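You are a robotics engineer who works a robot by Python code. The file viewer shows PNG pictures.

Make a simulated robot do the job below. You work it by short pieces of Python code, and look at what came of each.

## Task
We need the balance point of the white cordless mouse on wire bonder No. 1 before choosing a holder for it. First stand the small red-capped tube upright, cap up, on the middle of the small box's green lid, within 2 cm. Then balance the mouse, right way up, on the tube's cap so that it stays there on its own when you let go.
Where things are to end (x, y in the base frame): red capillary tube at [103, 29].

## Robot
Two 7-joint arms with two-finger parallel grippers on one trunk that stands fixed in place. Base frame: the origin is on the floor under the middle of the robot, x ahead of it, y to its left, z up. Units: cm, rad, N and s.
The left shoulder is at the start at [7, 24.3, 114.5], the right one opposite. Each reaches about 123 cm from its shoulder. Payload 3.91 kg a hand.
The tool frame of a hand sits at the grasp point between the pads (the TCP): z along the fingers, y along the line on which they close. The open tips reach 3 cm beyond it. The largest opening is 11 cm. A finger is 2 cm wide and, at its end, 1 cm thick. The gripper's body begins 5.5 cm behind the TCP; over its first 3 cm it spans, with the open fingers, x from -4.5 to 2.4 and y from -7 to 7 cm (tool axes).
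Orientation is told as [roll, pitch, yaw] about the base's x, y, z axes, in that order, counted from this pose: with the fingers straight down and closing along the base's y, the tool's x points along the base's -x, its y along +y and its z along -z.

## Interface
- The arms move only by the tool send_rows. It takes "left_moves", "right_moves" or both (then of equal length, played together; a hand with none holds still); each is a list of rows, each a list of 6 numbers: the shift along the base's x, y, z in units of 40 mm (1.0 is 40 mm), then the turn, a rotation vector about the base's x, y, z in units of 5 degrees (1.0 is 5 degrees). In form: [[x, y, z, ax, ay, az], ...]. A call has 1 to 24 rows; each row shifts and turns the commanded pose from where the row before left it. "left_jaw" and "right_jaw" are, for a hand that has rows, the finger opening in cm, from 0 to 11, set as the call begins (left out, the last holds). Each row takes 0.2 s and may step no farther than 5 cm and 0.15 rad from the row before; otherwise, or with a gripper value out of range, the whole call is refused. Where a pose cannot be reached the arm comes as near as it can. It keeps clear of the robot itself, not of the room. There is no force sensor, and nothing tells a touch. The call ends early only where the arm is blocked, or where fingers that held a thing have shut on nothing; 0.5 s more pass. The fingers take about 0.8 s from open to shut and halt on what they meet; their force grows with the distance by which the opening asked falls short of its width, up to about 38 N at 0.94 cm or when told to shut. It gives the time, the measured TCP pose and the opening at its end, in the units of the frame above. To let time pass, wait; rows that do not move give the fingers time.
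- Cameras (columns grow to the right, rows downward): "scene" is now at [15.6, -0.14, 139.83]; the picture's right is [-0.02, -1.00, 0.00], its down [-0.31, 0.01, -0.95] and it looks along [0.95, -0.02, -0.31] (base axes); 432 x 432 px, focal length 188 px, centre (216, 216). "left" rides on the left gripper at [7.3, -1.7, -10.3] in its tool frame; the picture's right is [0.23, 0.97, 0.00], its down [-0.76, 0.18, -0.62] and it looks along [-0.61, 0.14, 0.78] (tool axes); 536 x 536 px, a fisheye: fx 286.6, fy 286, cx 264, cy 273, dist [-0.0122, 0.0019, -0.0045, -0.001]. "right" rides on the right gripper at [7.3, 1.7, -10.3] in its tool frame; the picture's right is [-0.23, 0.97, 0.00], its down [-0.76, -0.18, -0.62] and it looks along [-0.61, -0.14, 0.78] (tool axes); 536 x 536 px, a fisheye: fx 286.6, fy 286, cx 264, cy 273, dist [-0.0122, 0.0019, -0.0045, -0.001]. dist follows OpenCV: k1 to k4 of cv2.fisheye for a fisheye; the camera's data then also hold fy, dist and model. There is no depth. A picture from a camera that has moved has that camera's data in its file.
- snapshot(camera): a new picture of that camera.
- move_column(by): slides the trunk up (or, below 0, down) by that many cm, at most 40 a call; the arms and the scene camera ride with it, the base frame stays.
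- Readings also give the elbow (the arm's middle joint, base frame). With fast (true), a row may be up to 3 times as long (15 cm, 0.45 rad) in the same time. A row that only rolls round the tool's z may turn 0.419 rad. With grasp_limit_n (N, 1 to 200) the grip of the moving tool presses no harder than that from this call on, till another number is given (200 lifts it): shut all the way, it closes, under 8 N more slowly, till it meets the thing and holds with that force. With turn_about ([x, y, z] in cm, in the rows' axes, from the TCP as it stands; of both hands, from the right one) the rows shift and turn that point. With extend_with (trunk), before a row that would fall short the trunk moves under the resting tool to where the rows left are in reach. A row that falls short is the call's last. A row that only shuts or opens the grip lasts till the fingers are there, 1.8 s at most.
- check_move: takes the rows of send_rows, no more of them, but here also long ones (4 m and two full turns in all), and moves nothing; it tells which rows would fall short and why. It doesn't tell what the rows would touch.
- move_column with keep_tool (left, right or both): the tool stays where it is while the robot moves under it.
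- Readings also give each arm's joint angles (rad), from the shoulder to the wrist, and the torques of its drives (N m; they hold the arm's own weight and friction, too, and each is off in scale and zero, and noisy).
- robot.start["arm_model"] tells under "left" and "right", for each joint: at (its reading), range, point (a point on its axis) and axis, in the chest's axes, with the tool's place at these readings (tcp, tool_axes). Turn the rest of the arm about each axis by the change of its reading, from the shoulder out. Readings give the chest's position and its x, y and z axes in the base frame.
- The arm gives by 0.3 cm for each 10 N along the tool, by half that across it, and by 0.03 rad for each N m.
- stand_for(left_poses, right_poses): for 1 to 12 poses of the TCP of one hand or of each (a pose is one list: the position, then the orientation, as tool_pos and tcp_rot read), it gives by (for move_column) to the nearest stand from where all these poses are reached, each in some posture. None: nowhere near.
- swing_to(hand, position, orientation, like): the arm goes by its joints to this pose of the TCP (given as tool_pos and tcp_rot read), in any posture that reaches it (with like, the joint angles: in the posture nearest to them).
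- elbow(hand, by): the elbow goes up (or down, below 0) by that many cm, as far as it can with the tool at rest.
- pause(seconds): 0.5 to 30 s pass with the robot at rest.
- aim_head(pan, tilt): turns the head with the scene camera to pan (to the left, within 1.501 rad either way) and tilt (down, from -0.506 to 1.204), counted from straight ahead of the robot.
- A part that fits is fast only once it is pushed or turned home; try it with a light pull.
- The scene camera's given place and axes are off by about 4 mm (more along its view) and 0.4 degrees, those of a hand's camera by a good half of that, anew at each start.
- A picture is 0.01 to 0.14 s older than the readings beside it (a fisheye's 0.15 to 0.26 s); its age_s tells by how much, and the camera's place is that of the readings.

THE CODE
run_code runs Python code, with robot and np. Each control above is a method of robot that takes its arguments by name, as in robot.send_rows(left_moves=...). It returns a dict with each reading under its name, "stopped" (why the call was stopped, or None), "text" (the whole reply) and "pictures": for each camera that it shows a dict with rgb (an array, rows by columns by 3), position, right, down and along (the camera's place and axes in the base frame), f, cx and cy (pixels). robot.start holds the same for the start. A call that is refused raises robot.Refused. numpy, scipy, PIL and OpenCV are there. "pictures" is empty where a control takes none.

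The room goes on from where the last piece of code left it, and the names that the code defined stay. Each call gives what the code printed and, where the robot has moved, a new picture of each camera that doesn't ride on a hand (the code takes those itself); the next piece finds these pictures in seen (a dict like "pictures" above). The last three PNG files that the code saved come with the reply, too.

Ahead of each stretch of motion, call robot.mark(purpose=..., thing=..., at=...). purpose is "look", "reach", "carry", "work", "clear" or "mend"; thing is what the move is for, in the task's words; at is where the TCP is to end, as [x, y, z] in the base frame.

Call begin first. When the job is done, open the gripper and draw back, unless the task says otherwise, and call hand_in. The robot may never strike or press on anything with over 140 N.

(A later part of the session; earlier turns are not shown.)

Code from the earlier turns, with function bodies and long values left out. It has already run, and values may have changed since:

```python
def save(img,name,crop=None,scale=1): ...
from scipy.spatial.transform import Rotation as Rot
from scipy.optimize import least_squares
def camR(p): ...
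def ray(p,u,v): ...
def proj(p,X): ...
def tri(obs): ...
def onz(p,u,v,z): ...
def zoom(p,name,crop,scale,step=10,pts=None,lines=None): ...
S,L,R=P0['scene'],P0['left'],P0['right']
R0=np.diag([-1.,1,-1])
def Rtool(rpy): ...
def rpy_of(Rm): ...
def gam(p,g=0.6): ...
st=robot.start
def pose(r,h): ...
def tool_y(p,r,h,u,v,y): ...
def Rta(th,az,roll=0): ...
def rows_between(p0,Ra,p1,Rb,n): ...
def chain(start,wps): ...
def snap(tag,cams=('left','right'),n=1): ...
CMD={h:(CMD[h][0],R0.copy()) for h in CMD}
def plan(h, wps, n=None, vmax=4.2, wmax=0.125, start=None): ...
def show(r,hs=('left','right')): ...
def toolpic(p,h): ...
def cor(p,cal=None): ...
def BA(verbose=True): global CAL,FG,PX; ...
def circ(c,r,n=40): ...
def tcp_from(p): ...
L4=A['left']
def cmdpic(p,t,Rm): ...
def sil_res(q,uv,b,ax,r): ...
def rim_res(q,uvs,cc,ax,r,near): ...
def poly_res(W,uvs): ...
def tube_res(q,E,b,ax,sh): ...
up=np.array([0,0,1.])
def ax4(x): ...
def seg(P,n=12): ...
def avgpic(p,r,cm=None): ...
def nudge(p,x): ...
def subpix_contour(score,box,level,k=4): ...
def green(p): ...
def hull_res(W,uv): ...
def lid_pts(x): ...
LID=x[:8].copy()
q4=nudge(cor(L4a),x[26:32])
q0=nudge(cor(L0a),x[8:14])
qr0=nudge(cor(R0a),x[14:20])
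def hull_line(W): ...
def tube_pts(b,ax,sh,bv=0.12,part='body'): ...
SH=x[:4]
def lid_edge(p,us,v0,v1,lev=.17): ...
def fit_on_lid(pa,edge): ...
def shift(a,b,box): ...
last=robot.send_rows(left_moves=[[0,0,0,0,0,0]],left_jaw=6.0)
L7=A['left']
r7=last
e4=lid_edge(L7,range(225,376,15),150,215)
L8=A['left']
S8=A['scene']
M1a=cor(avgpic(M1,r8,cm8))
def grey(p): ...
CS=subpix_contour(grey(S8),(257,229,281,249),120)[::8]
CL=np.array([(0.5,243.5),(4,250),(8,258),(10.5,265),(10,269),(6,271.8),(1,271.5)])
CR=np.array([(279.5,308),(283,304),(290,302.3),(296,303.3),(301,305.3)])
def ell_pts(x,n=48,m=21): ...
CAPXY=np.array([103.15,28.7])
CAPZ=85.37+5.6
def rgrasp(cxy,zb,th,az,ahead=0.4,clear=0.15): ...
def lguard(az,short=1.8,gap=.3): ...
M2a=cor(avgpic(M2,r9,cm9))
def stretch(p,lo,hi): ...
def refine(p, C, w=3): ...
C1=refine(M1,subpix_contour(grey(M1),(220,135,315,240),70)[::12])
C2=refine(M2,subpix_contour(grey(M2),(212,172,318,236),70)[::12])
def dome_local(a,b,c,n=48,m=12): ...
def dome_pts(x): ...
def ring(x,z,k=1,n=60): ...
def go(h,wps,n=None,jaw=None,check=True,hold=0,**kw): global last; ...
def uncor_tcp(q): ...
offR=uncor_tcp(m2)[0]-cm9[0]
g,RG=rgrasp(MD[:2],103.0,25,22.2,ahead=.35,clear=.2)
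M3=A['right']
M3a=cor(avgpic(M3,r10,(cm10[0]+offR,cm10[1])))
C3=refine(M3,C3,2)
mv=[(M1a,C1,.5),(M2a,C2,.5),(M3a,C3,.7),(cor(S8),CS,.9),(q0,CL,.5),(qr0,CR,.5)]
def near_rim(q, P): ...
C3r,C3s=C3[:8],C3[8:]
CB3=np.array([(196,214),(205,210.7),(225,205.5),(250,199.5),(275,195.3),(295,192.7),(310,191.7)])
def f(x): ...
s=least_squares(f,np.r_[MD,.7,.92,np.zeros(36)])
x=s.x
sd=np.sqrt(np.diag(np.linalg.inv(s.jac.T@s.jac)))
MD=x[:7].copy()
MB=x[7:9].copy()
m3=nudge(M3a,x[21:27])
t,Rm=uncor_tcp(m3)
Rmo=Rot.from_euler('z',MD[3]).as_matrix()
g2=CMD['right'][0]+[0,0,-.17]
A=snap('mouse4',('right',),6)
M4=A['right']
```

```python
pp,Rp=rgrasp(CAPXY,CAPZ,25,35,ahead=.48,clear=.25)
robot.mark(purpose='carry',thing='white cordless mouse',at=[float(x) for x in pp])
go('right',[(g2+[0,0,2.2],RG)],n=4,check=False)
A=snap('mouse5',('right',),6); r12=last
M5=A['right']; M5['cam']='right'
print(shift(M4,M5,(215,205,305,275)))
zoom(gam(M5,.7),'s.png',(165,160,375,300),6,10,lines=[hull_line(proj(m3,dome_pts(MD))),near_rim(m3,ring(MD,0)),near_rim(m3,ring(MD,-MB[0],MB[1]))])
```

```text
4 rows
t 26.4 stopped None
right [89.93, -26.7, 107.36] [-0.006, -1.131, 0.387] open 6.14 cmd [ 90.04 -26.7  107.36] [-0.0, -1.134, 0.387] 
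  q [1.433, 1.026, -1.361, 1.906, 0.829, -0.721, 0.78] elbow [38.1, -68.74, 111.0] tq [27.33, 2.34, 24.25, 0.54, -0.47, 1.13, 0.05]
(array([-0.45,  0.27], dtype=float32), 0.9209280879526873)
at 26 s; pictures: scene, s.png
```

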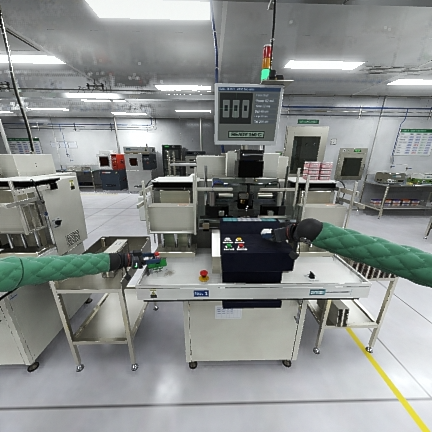

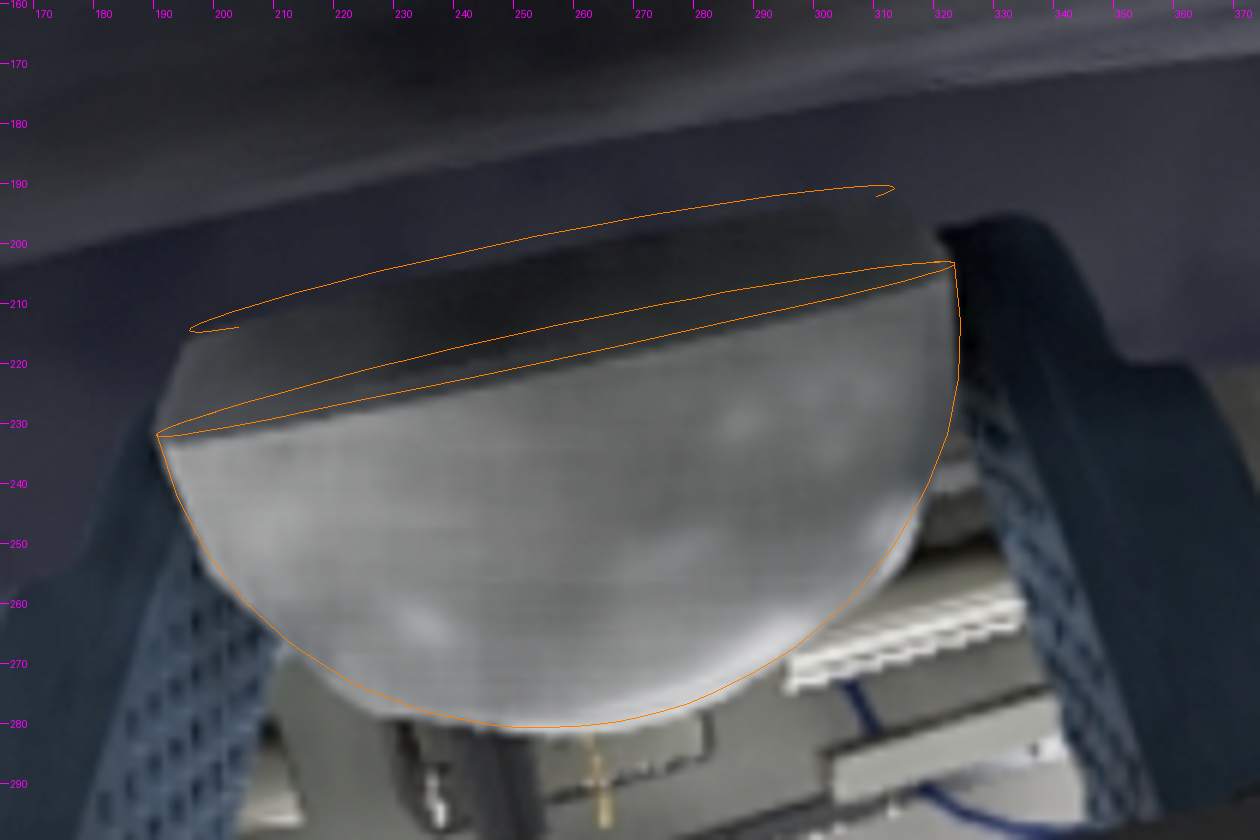

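```python
def boxpts(x0,x1,y0,y1,z0,z1,st=.5):
    g=[np.linspace(a,b,max(2,int((b-a)/st)+1)) for a,b in ((x0,x1),(y0,y1),(z0,z1))]
    P=np.stack(np.meshgrid(*g,indexing='ij'),-1); m=np.zeros(P.shape[:3],bool); m[[0,-1]]=1; m[:,[0,-1]]=1; m[:,:,[0,-1]]=1
    return P[m]
def hand_parts(h,op):
    s=-1 if h=='left' else 1; o=op/2
    return dict(f1=boxpts(-1,1,o,o+1.6,-5.5,3),f2=boxpts(-1,1,-o-1.6,-o,-5.5,3),body=boxpts(-4.5,2.4,-6.5,6.5,-10.5,-5.5),
                fl=boxpts(-4,4,-4,4,-14,-10.5),wr=boxpts(-5,5,-5,5,-24,-14,1),cam=boxpts(5.8,10.5,1.7*s-2,1.7*s+2,-14,-9))
from scipy.spatial import cKDTree
def hh(pl_,pr_,ol=6,orr=6.2):
    Lp={k:v@pl_[1].T+pl_[0] for k,v in hand_parts('left',ol).items()}; Rp_={k:v@pr_[1].T+pr_[0] for k,v in hand_parts('right',orr).items()}
    out=sorted((round(float(cKDTree(a).query(b)[0].min()),1),ka,kb) for ka,a in Lp.items() for kb,b in Rp_.items())
    return out[:6]
for azr,azl in ((30,-60),(30,-68),(30,-75),(25,-70),(35,-65)):
    print(azr,azl,hh(lguard(azl),rgrasp(CAPXY,CAPZ,25,azr,.48,.25),6,8))
q7=fit_on_lid(avgpic(L7,r7,CMD['left']),np.vstack([e4,[(379.5,195),(377.5,204),(212,168)]]))
zoom(gam(L4,.8),'l.png',(200,0,420,130),5,10)
zoom(gam(L8,.8),'r.png',(200,0,420,170),5,10)
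lp={k:v@CMD['left'][1].T+CMD['left'][0] for k,v in hand_parts('left',6).items()}
lp0={k:v@R0.T+np.array(st['left_tool_pos']) for k,v in hand_parts('left',11).items()}
zoom(gam(S,.7),'s.png',(10,55,130,210),7,10,lines=[hull_line(proj(cor(S),v)) for v in lp0.values()])
```

```text
30 -60 [(1.2, 'body', 'body'), (1.7, 'body', 'f1'), (2.0, 'f2', 'f1'), (2.5, 'f1', 'f1'), (3.4, 'f2', 'f2'), (3.8, 'f1', 'f2')]
30 -68 [(1.6, 'body', 'f1'), (1.7, 'f2', 'f1'), (2.5, 'body', 'body'), (3.0, 'f1', 'f1'), (3.3, 'f1', 'f2'), (3.8, 'f2', 'f2')]
30 -75 [(1.4, 'f2', 'f1'), (1.6, 'body', 'f1'), (3.0, 'f1', 'f2'), (3.5, 'f1', 'f1'), (3.6, 'body', 'body'), (4.2, 'f2', 'body')]
25 -70 [(1.6, 'body', 'f1'), (1.8, 'f2', 'f1'), (2.0, 'body', 'body'), (2.9, 'f1', 'f1'), (3.5, 'f1', 'f2'), (3.7, 'f2', 'f2')]
35 -65 [(1.6, 'body', 'f1'), (1.6, 'f2', 'f1'), (2.8, 'body', 'body'), (3.2, 'f1', 'f1'), (3.2, 'f1', 'f2'), (3.9, 'f2', 'f2')]
nudge [ 0.12 -0.08  0.05 -0.02  0.07 -0.01] [ 0.6  0.1 -0.9 -0.7 -0.1 -0.9 -0.5 -0.   0.1  1.1  1.6 -0.8  0.2  0.7]
at 26 s; pictures: l.png, r.png, s.png
```

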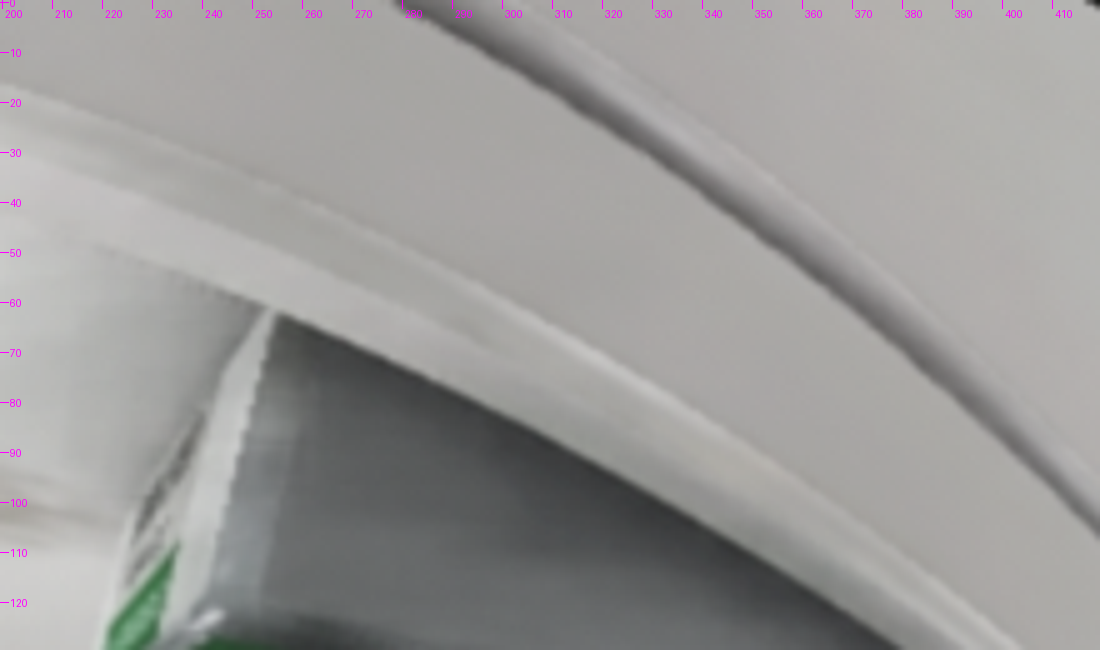

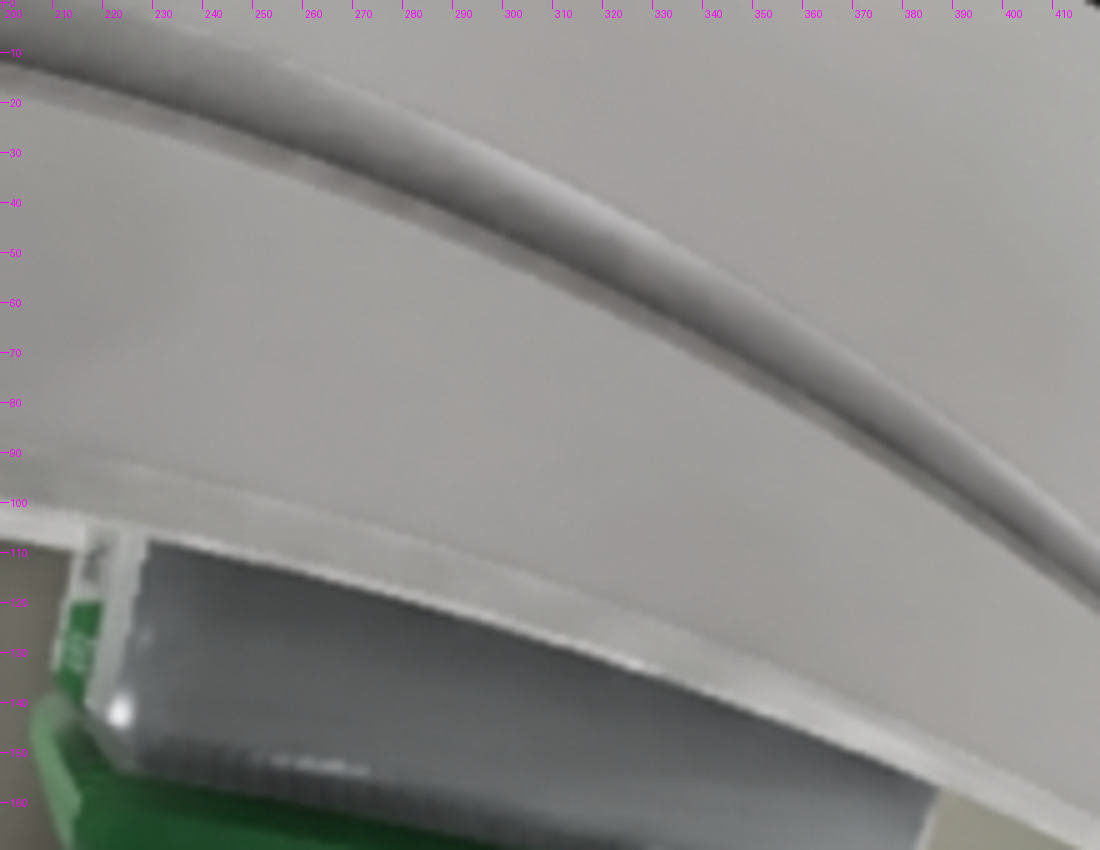

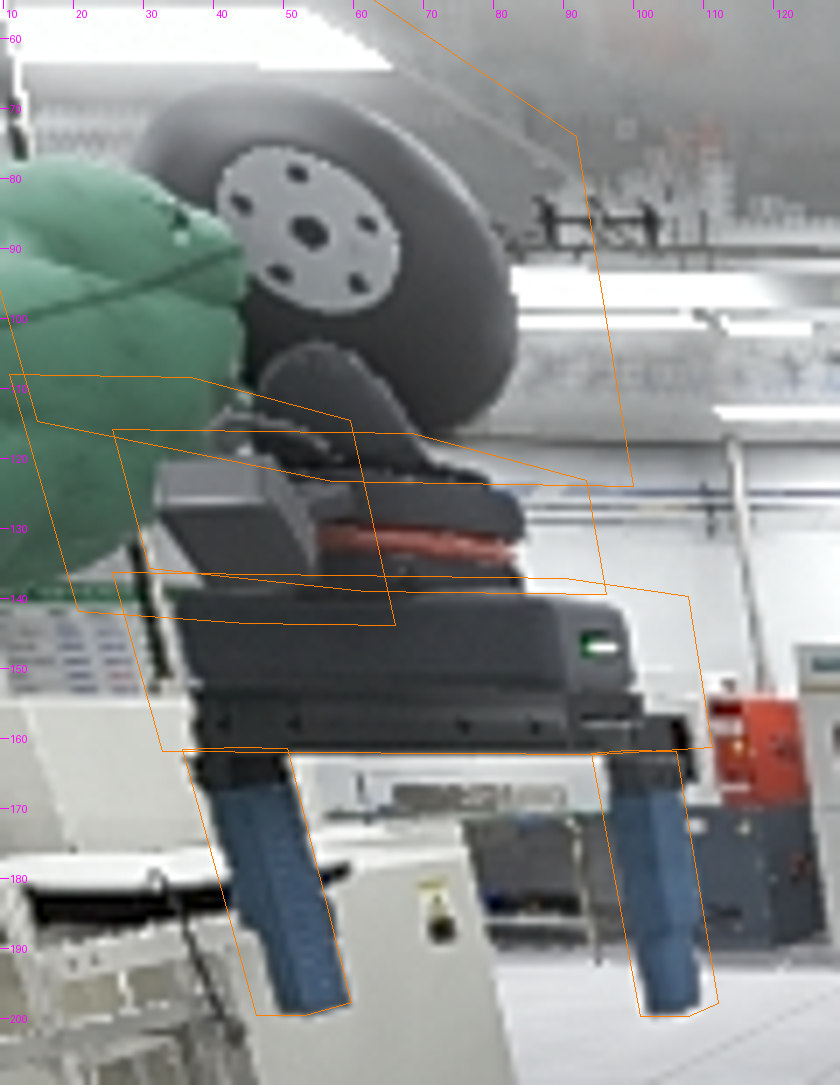

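```python
def yz_line(obs):
    A_=[];b_=[]
    for q_,u,v in obs:
        o,dd=ray(q_,u,v); n=np.array([-dd[2],dd[1]]); n/=np.linalg.norm(n); A_.append(n); b_.append(n@o[1:])
    return np.linalg.lstsq(np.array(A_),np.array(b_),rcond=None)[0]
edge_yz=yz_line([(q4,300,61),(q7,300,115.5)])
print('table side top edge',edge_yz,'groove',yz_line([(q4,360,54),(q7,360,82)]))
E7=dict(body=[(289.3,192),(285,210),(280.7,228),(276.5,243),(273,257)],cap=[(229.3,255),(226,269),(272.8,262),(270.3,271)],cn=[(232,254.5),(240,260.7),(250,264),(258,265),(266,264)],tn=[(228,273),(235,278),(243,281),(253,282.8),(262,281.5),(267,278)])
def fit_tube(q_,E):
    s=least_squares(lambda x:np.r_[np.array(tube_res(q_,E,x,up,SH))/.4,(x[2]-LID[2])/.07],[103.1,28.7,85.37]); print('tube base',s.x,np.std(s.fun)); return s.x
tb=fit_tube(q7,E7); offL=uncor_tcp(q7)[0]-CMD['left'][0]; print('offL',offL)
CAPXY=tb[:2]; CAPZ=tb[2]+SH[2]
lg=lguard(-62,1.8,.3); lgc=(lg[0]-offL,lg[1])
cam_pts=hand_parts('left',6)['cam']@lg[1].T+lg[0]; print('cam housing min y',cam_pts[:,1].min(),'guard',lg[0])
pp,Rp=rgrasp(CAPXY,CAPZ,25,30,ahead=.48,clear=.24)
hov=pp+[0,0,6.5]-offR
rr=plan('right',[(np.array([90.5,-22,112]),Rta(25,23)),(np.array([93.5,0,112]),Rta(25,26)),(np.array([99,20,107]),Rta(25,29)),(hov,Rp)],n=20)
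ll=plan('left',[lgc],n=7); ll=ll+[[0.]*6]*(len(rr)-len(ll))
print(len(rr),robot.check_move(left_moves=ll,right_moves=rr)['text'],hov)
if cam_pts[:,1].min()>edge_yz[0]+.7:
    robot.mark(purpose='carry',thing='white cordless mouse',at=[float(x) for x in pp])
    last=robot.send_rows(left_moves=ll,right_moves=rr); CMD['left']=lgc; CMD['right']=(hov,Rp); show(last)
    A=snap('hover',('right','left'),6); r13=last
    for k in A: A[k]['cam']=k
    M6=A['right']; L9=A['left']; cm13=dict(CMD)
    print(shift(M5,M6,(215,205,305,275)))
    save(M6['rgb'],'r.png',None,2); save(L9['rgb'],'l.png',None,2)
```

```text
table side top edge [34.99 83.16] groove [34.97 81.79]
tube base [103.4   28.36  85.46] 1.8528604391617853
offL [ 0.04 -0.08  0.13]
cam housing min y 36.162184062126116 guard [102.56  29.95  89.81]
20 every row is in reach [102.02  27.5   99.98]
t 31.4 stopped None
code35:23: UserWarning: Gimbal lock detected. Setting third angle to zero since it is not possible to uniquely determine all angles.
  last=robot.send_rows(left_moves=ll,right_moves=rr); CMD['left']=lgc; CMD['right']=(hov,Rp); show(last)
left [102.45, 30.17, 89.68] [0.022, -1.567, -1.1] open 5.98 cmd [102.51  30.03  89.69] [-1.082, -1.571, 0.0] 
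  q [1.489, 0.777, -1.915, 1.157, 0.527, 0.794, 0.997] elbow [47.68, 59.73, 109.88] tq [46.78, 4.14, 23.38, -0.76, 0.3, 0.06, 0.11]
right [101.91, 27.52, 100.06] [-0.003, -1.136, 0.521] open 6.14 cmd [102.02  27.5   99.98] [0.0, -1.134, 0.524] 
  q [1.426, 0.079, -1.447, 1.215, 0.538, -0.757, 0.972] elbow [60.76, -24.94, 107.2] tq [37.59, -2.33, 22.91, 5.1, -0.63, 0.77, -0.12]
(array([-1.32, -0.39], dtype=float32), 0.7760512543399044)
at 31 s; pictures: scene, r.png, l.png
```

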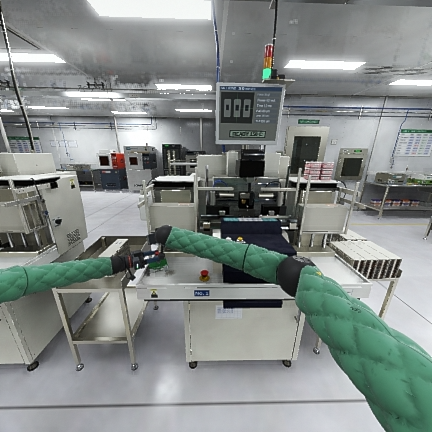

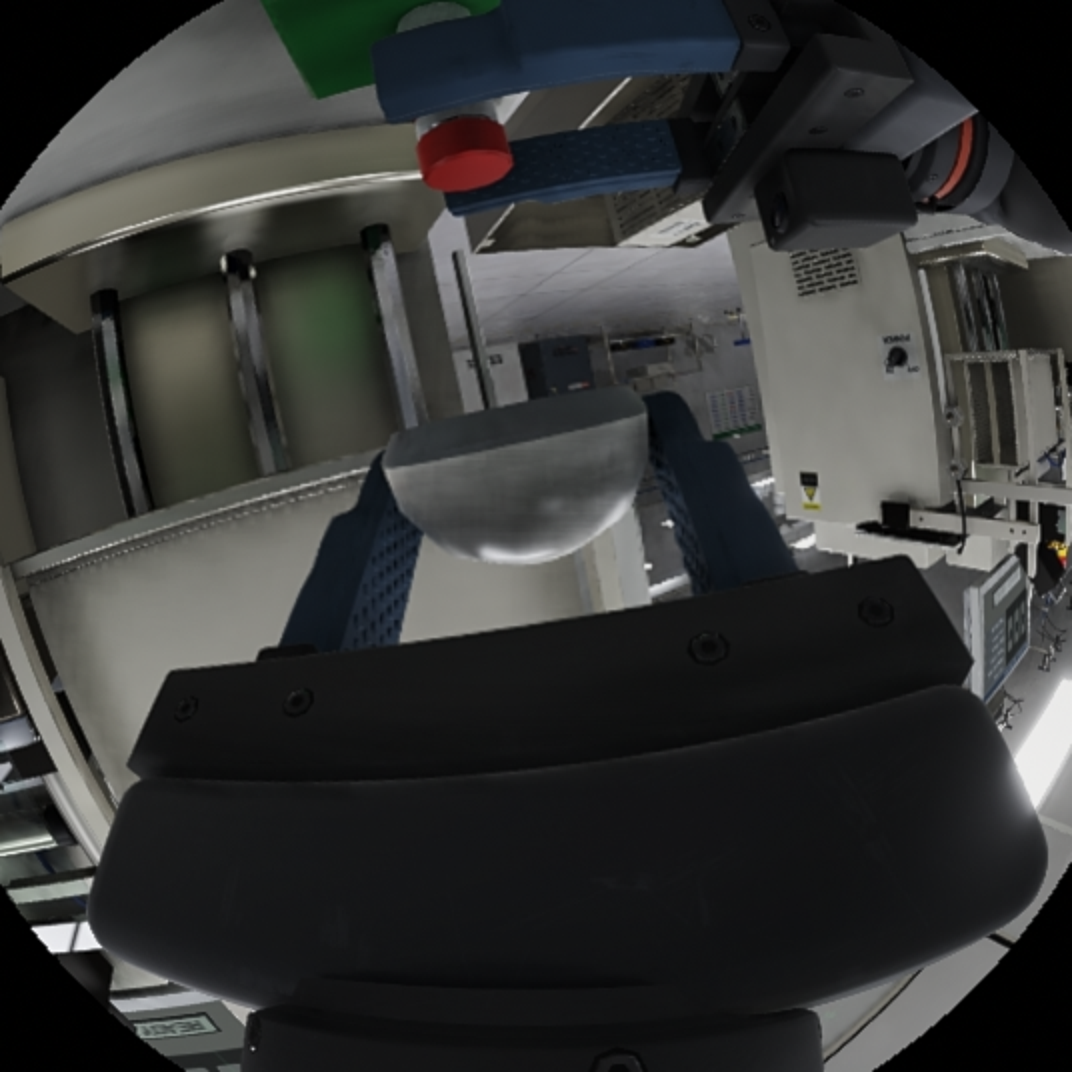

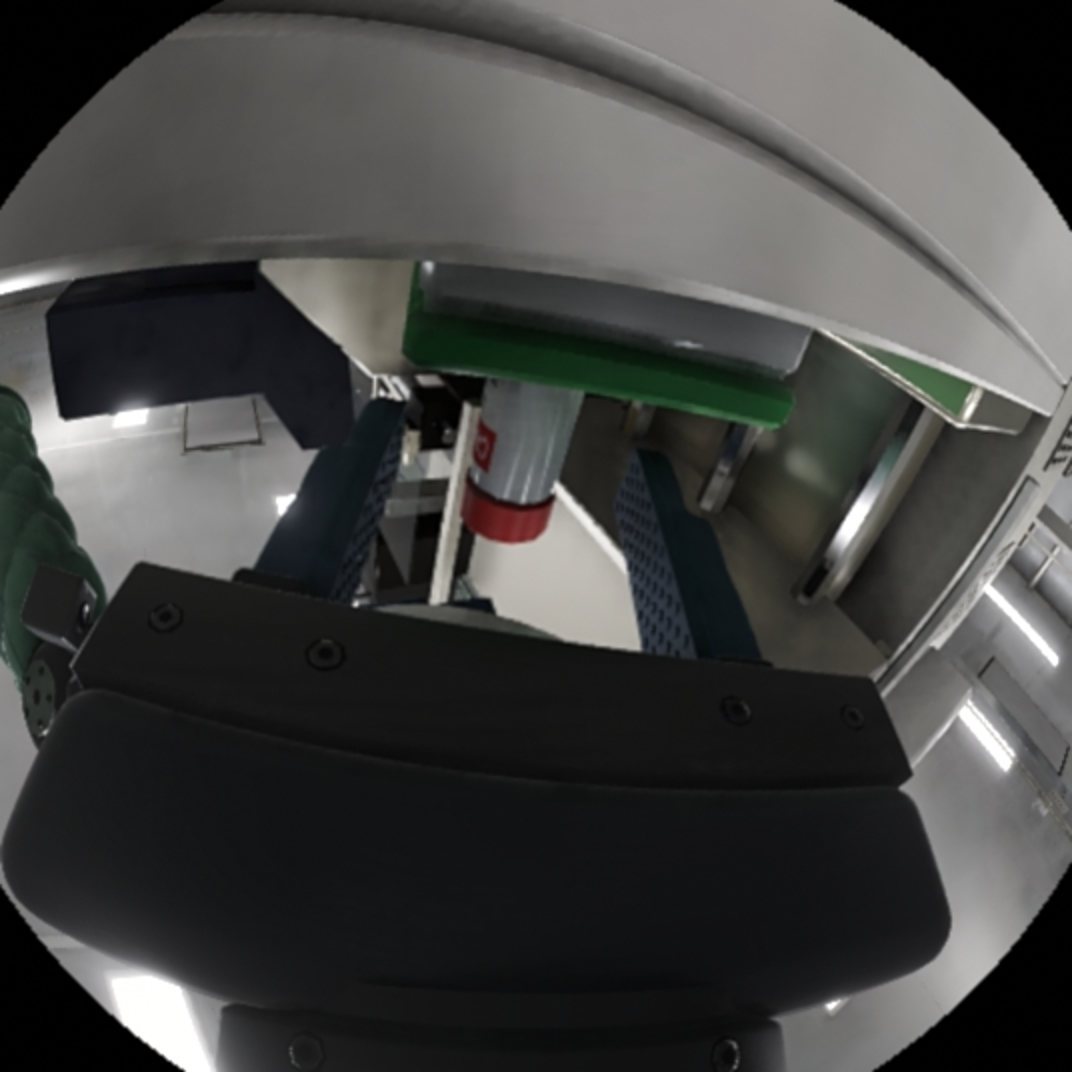

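```python
import warnings; warnings.filterwarnings('ignore')
M6a=cor(avgpic(M6,r13,(cm13['right'][0]+offR,cm13['right'][1]))); L9a=cor(avgpic(L9,r13,(cm13['left'][0]+offL,cm13['left'][1])))
def tube_lines(q_,b): return [proj(q_,circ(b+[0,0,SH[2]],SH[1])),proj(q_,circ(b+[0,0,SH[2]-SH[3]],SH[1])),proj(q_,circ(b,SH[0]))]
def finger_lines(q_,ps,op):
    out=[]
    for s_ in (-1,1):
        y=s_*op/2; P=np.array([[1,y,-5],[1,y,3],[-1,y,3],[-1,y,-5]])*[.96,1,.975]
        out.append(proj(q_,seg(P@ps[1].T+ps[0])))
    return out
zoom(gam(M6,.7),'r.png',(170,0,350,130),7,10,lines=tube_lines(M6a,tb)+finger_lines(M6a,uncor_tcp(L9a),6.05))
zoom(gam(L9,.7),'l.png',(180,175,340,305),8,10,lines=tube_lines(L9a,tb)+finger_lines(L9a,uncor_tcp(L9a),6.05))
def fk_points(h,r):
    m=robot.start['arm_model'][h]; Rm=np.eye(3); tt=np.zeros(3); pts=[]
    for i in range(7):
        p_=np.array(m['point'][i]); pts.append(Rm@p_+tt)
        Ri=Rot.from_rotvec(np.array(m['axis'][i])*(r[h+'_joint angles'][i]-m['at'][i])).as_matrix()
        tt=tt+Rm@(p_-Ri@p_); Rm=Rm@Ri
    pts.append(Rm@m['tcp']+tt)
    return np.array(pts)@np.array(r['chest axes'])+r['chest position']
FP=fk_points('right',r13); print(FP)
def box_dist(P): return np.linalg.norm(P-np.clip(P,[82.1,-33.6,92],[103,-3.0,103]),axis=1)
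print('now',box_dist(np.linspace(FP[3],FP[5],100)).min(),'lowered',box_dist(np.linspace(FP[3]-[0,0,3.5],FP[5]-[0,0,6.5],100)).min())
Sx=dict(seen['scene']); Sx['cam']='scene'; Sx=cor(Sx)
fd=(FP[5]-FP[3])/np.linalg.norm(FP[5]-FP[3]); nn=np.cross(fd,FP[4]-Sx['position']); nn/=np.linalg.norm(nn)
zoom(gam(Sx,.7),'s.png',(110,205,340,315),5,10,lines=[proj(Sx,np.array([FP[3],FP[5]])+nn*k) for k in (-5,0,5)],pts=proj(Sx,[[82.1,-3,103]]))
```

```text
[[  7.41 -15.14 114.49]
 [  7.41 -23.8  114.52]
 [ 23.41 -25.08 112.13]
 [ 61.08 -24.41 106.94]
 [ 71.3  -11.59 107.08]
 [ 86.    18.95 108.74]
 [ 90.36  21.43 106.46]
 [101.04  27.49 100.88]]
now 9.05122247380434 lowered 7.560277533412513
at 31 s; pictures: r.png, l.png, s.png
```

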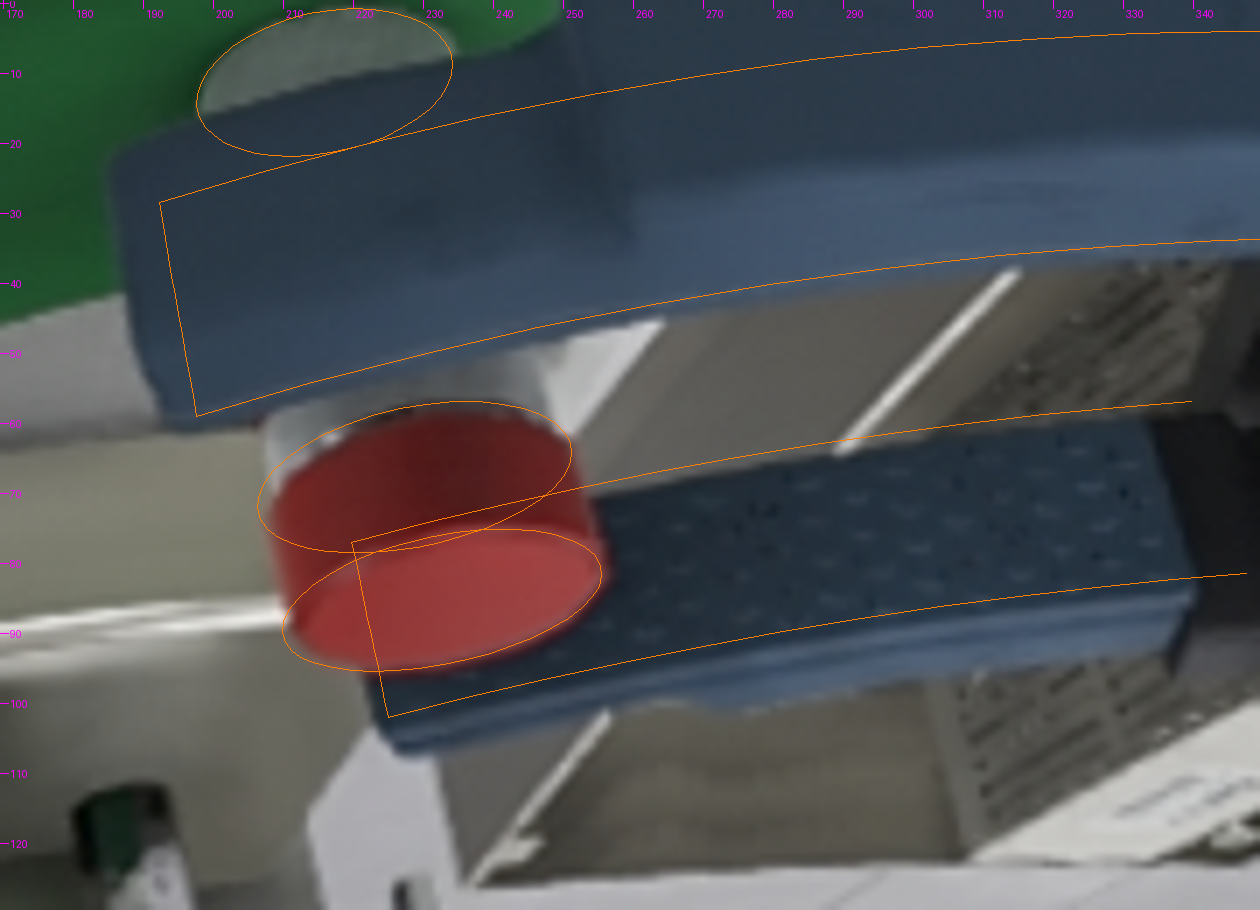

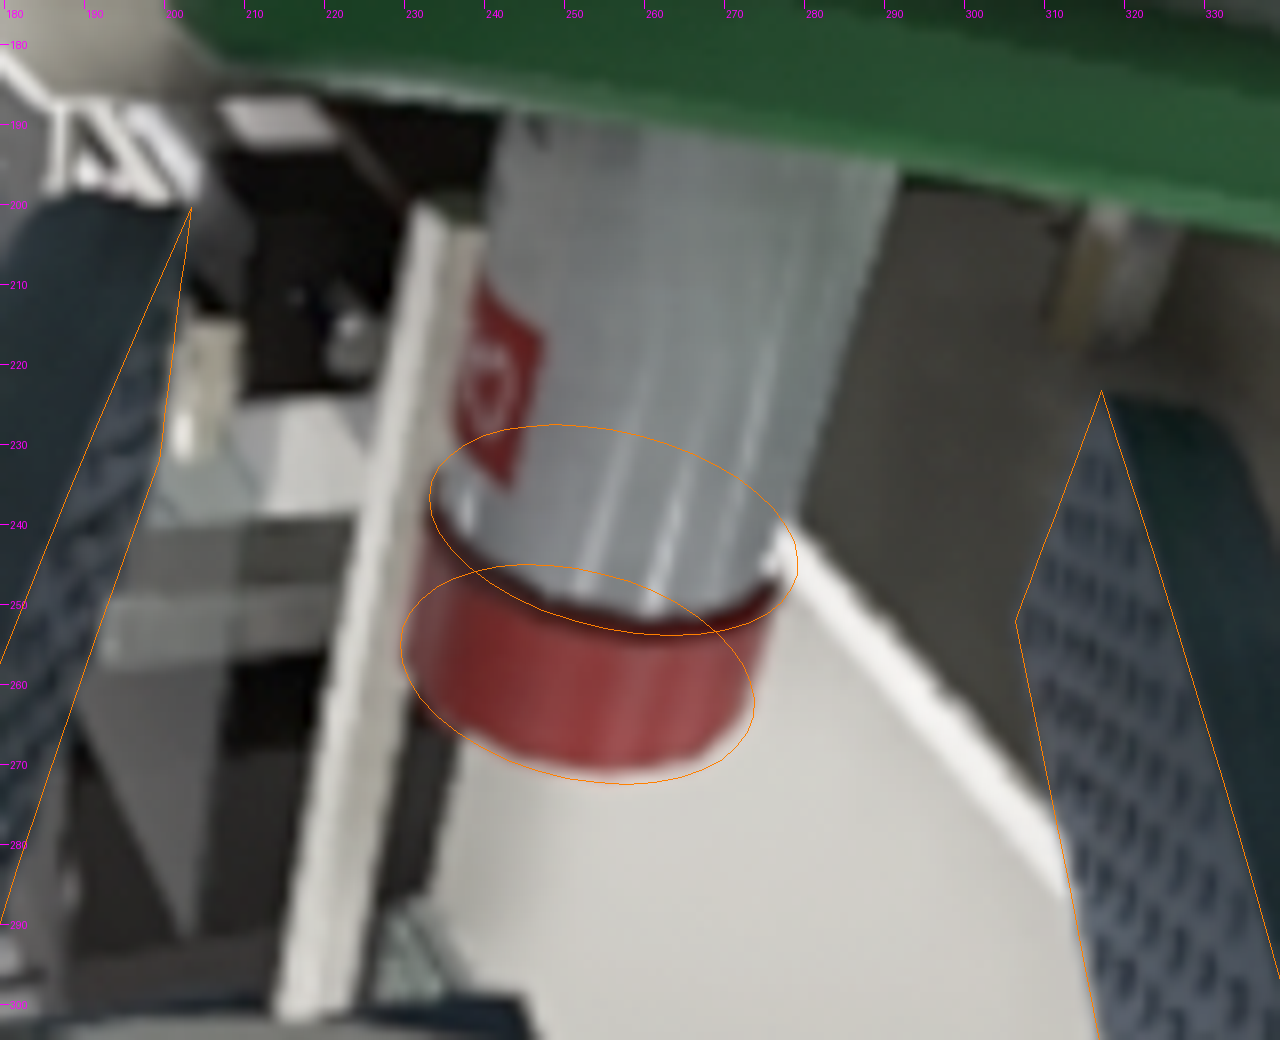

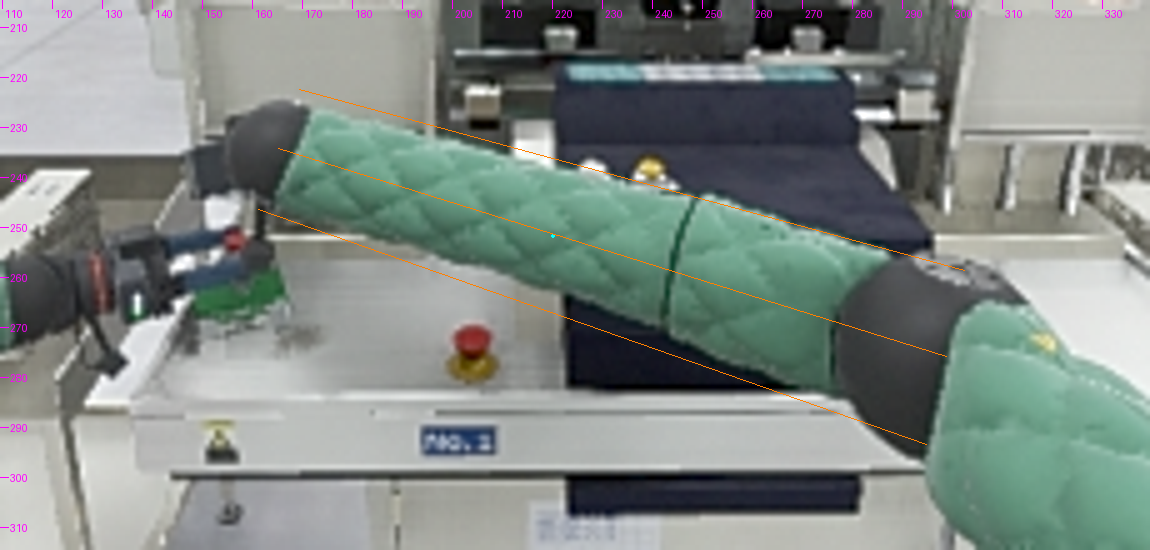

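```python
def arm_room(r):
    FP=fk_points('right',r); return min(box_dist(np.linspace(FP[i],FP[i+1],100)).min() for i in (2,3,4))
print('axis to console now',arm_room(r13))
robot.mark(purpose='carry',thing='white cordless mouse',at=[float(x) for x in pp])
last=robot.elbow(hand='right',by=12); show(last); print('axis to console',arm_room(last))
if last['stopped'] is None and np.linalg.norm(np.array(last['right_tool_pos'])-r13['right_tool_pos'])<.5 and arm_room(last)>11:
    go('right',[(pp+[0,0,1.3]-offR,Rp)],n=6,hold=1)
    print('axis to console',arm_room(last)); show(last,('left',))
    A=snap('hover2',('right','left'),6); r14=last
    for k in A: A[k]['cam']=k
    M7=A['right']; L10=A['left']; cm14=dict(CMD)
    zoom(gam(M7,.7),'r.png',(140,90,420,310),4,20); zoom(gam(L10,.7),'l.png',(110,160,390,340),5,10)
```

```text
axis to console now 7.616760076188121
t 32.8 stopped None
left [102.44, 30.17, 89.71] [0.098, -1.567, -1.174] open 5.98 cmd [102.51  30.03  89.69] [-1.082, -1.571, 0.0] 
  q [1.489, 0.777, -1.915, 1.157, 0.527, 0.794, 0.997] elbow [47.68, 59.73, 109.88] tq [46.84, 4.31, 23.13, -1.21, 0.36, 0.09, 0.04]
right [101.92, 27.55, 99.99] [-0.003, -1.138, 0.52] open 6.14 cmd [102.02  27.5   99.98] [0.0, -1.134, 0.524] 
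  q [1.676, 0.059, -1.847, 1.216, 0.628, -0.607, 1.328] elbow [61.12, -23.66, 119.02] tq [36.9, 2.41, 20.99, -1.38, -0.68, 0.4, -0.06]
axis to console 12.073003357575608
7 rows
t 34.2 stopped None
right [101.9, 27.51, 94.94] [-0.005, -1.138, 0.522] open 6.14 cmd [102.02  27.5   94.78] [0.0, -1.134, 0.524] 
  q [1.602, 0.054, -1.841, 1.194, 0.534, -0.599, 1.365] elbow [61.32, -23.68, 115.65] tq [38.55, 0.22, 22.47, -1.48, -0.69, 0.6, 0.14]
axis to console 8.239313324197603
t 34.2 stopped None
left [102.44, 30.18, 89.7] [0.059, -1.569, -1.14] open 5.98 cmd [102.51  30.03  89.69] [-1.082, -1.571, 0.0] 
  q [1.487, 0.777, -1.915, 1.157, 0.527, 0.796, 0.995] elbow [47.8, 59.56, 110.03] tq [47.18, 3.91, 23.12, -0.48, 0.43, 0.1, 0.04]
at 34 s; pictures: scene, r.png, l.png
```

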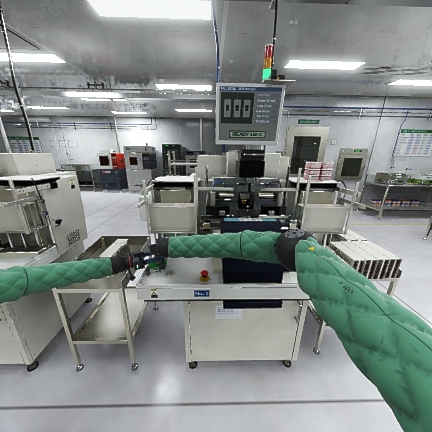

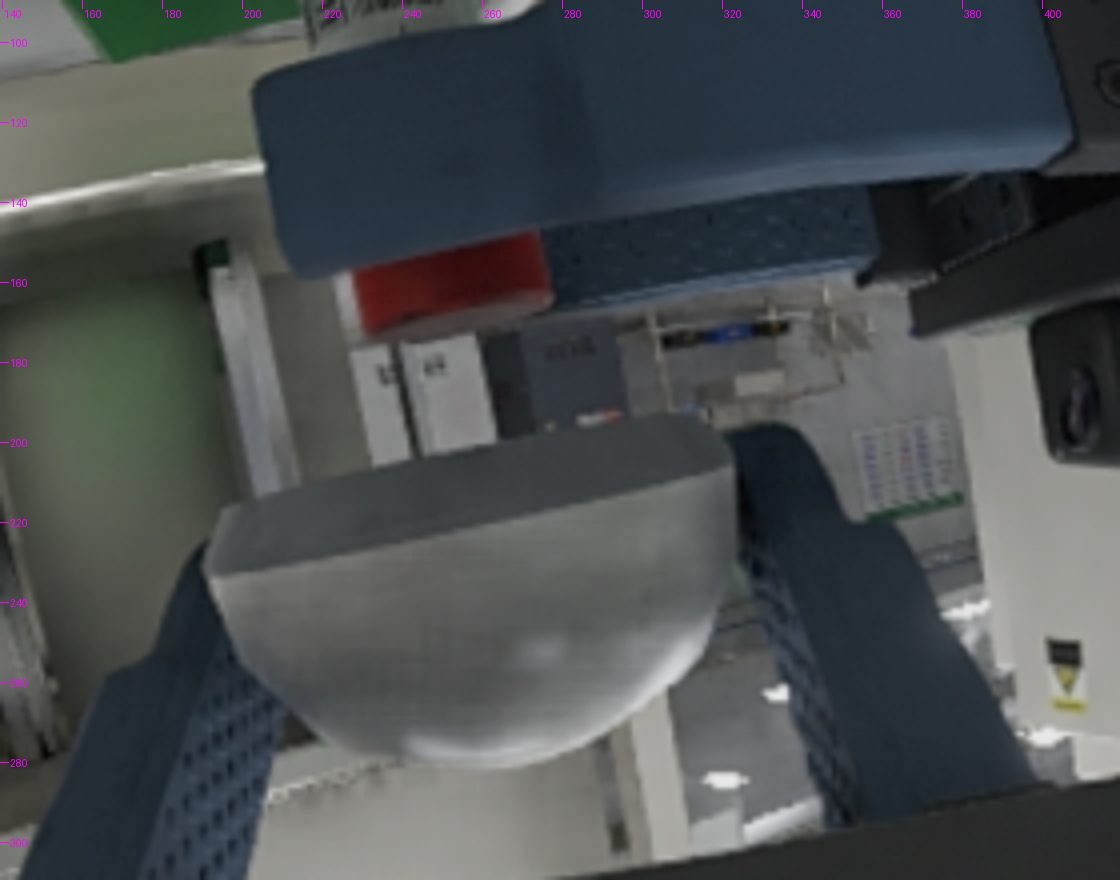

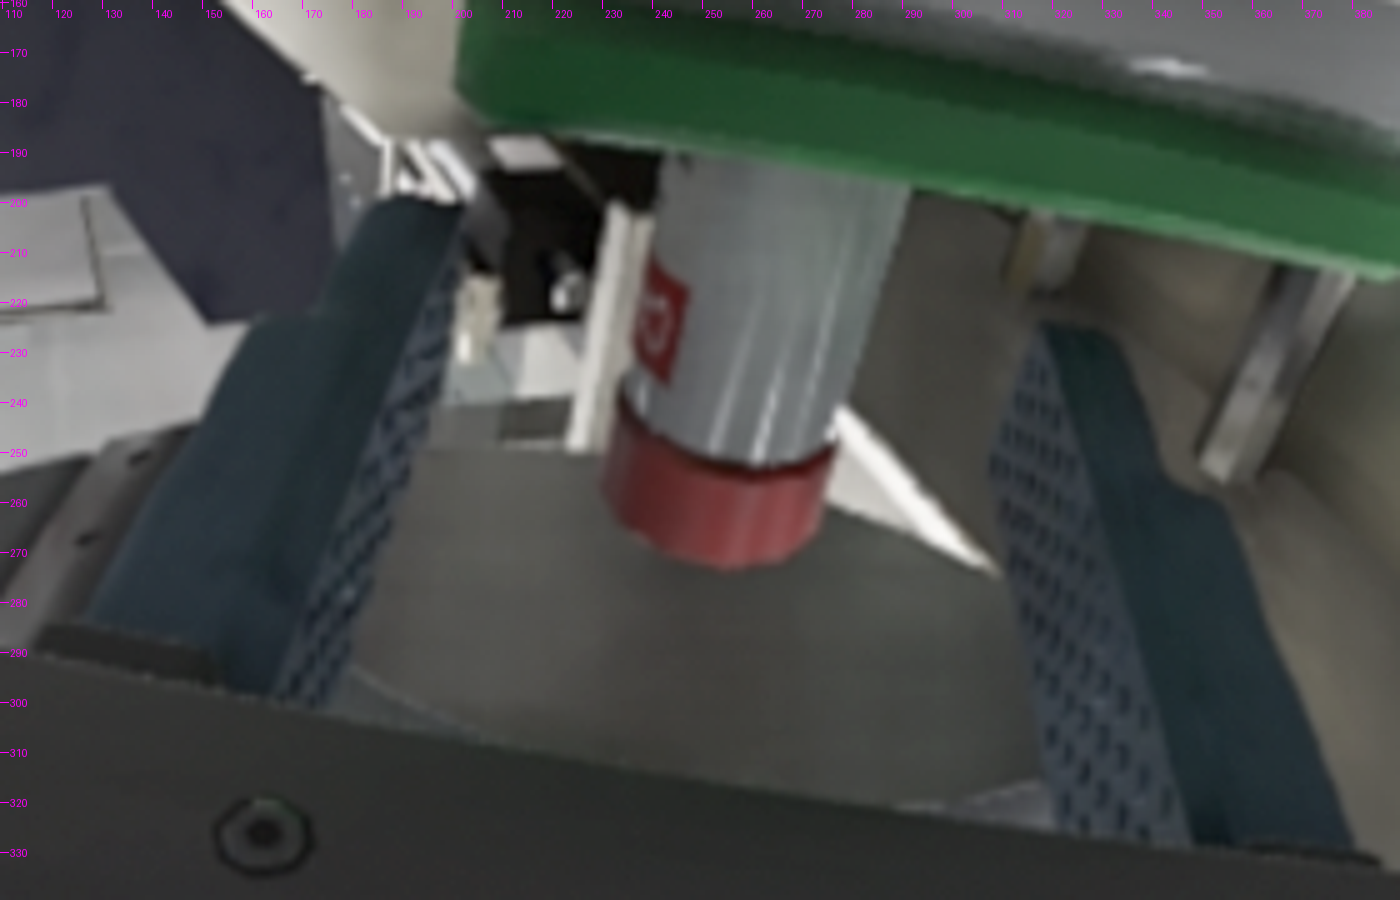

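```python
zoom(gam(M7,.7),'r.png',(185,135,335,240),9,5)
zoom(stretch(L10,10,90),'l.png',(170,230,330,330),9,5)
zoom(gam(M7,.7),'s.png',(165,160,375,300),6,10,lines=[hull_line(proj(m3,dome_pts(MD))),near_rim(m3,ring(MD,0)),near_rim(m3,ring(MD,-MB[0],MB[1]))])
```

```text
at 34 s; pictures: r.png, l.png, s.png
```

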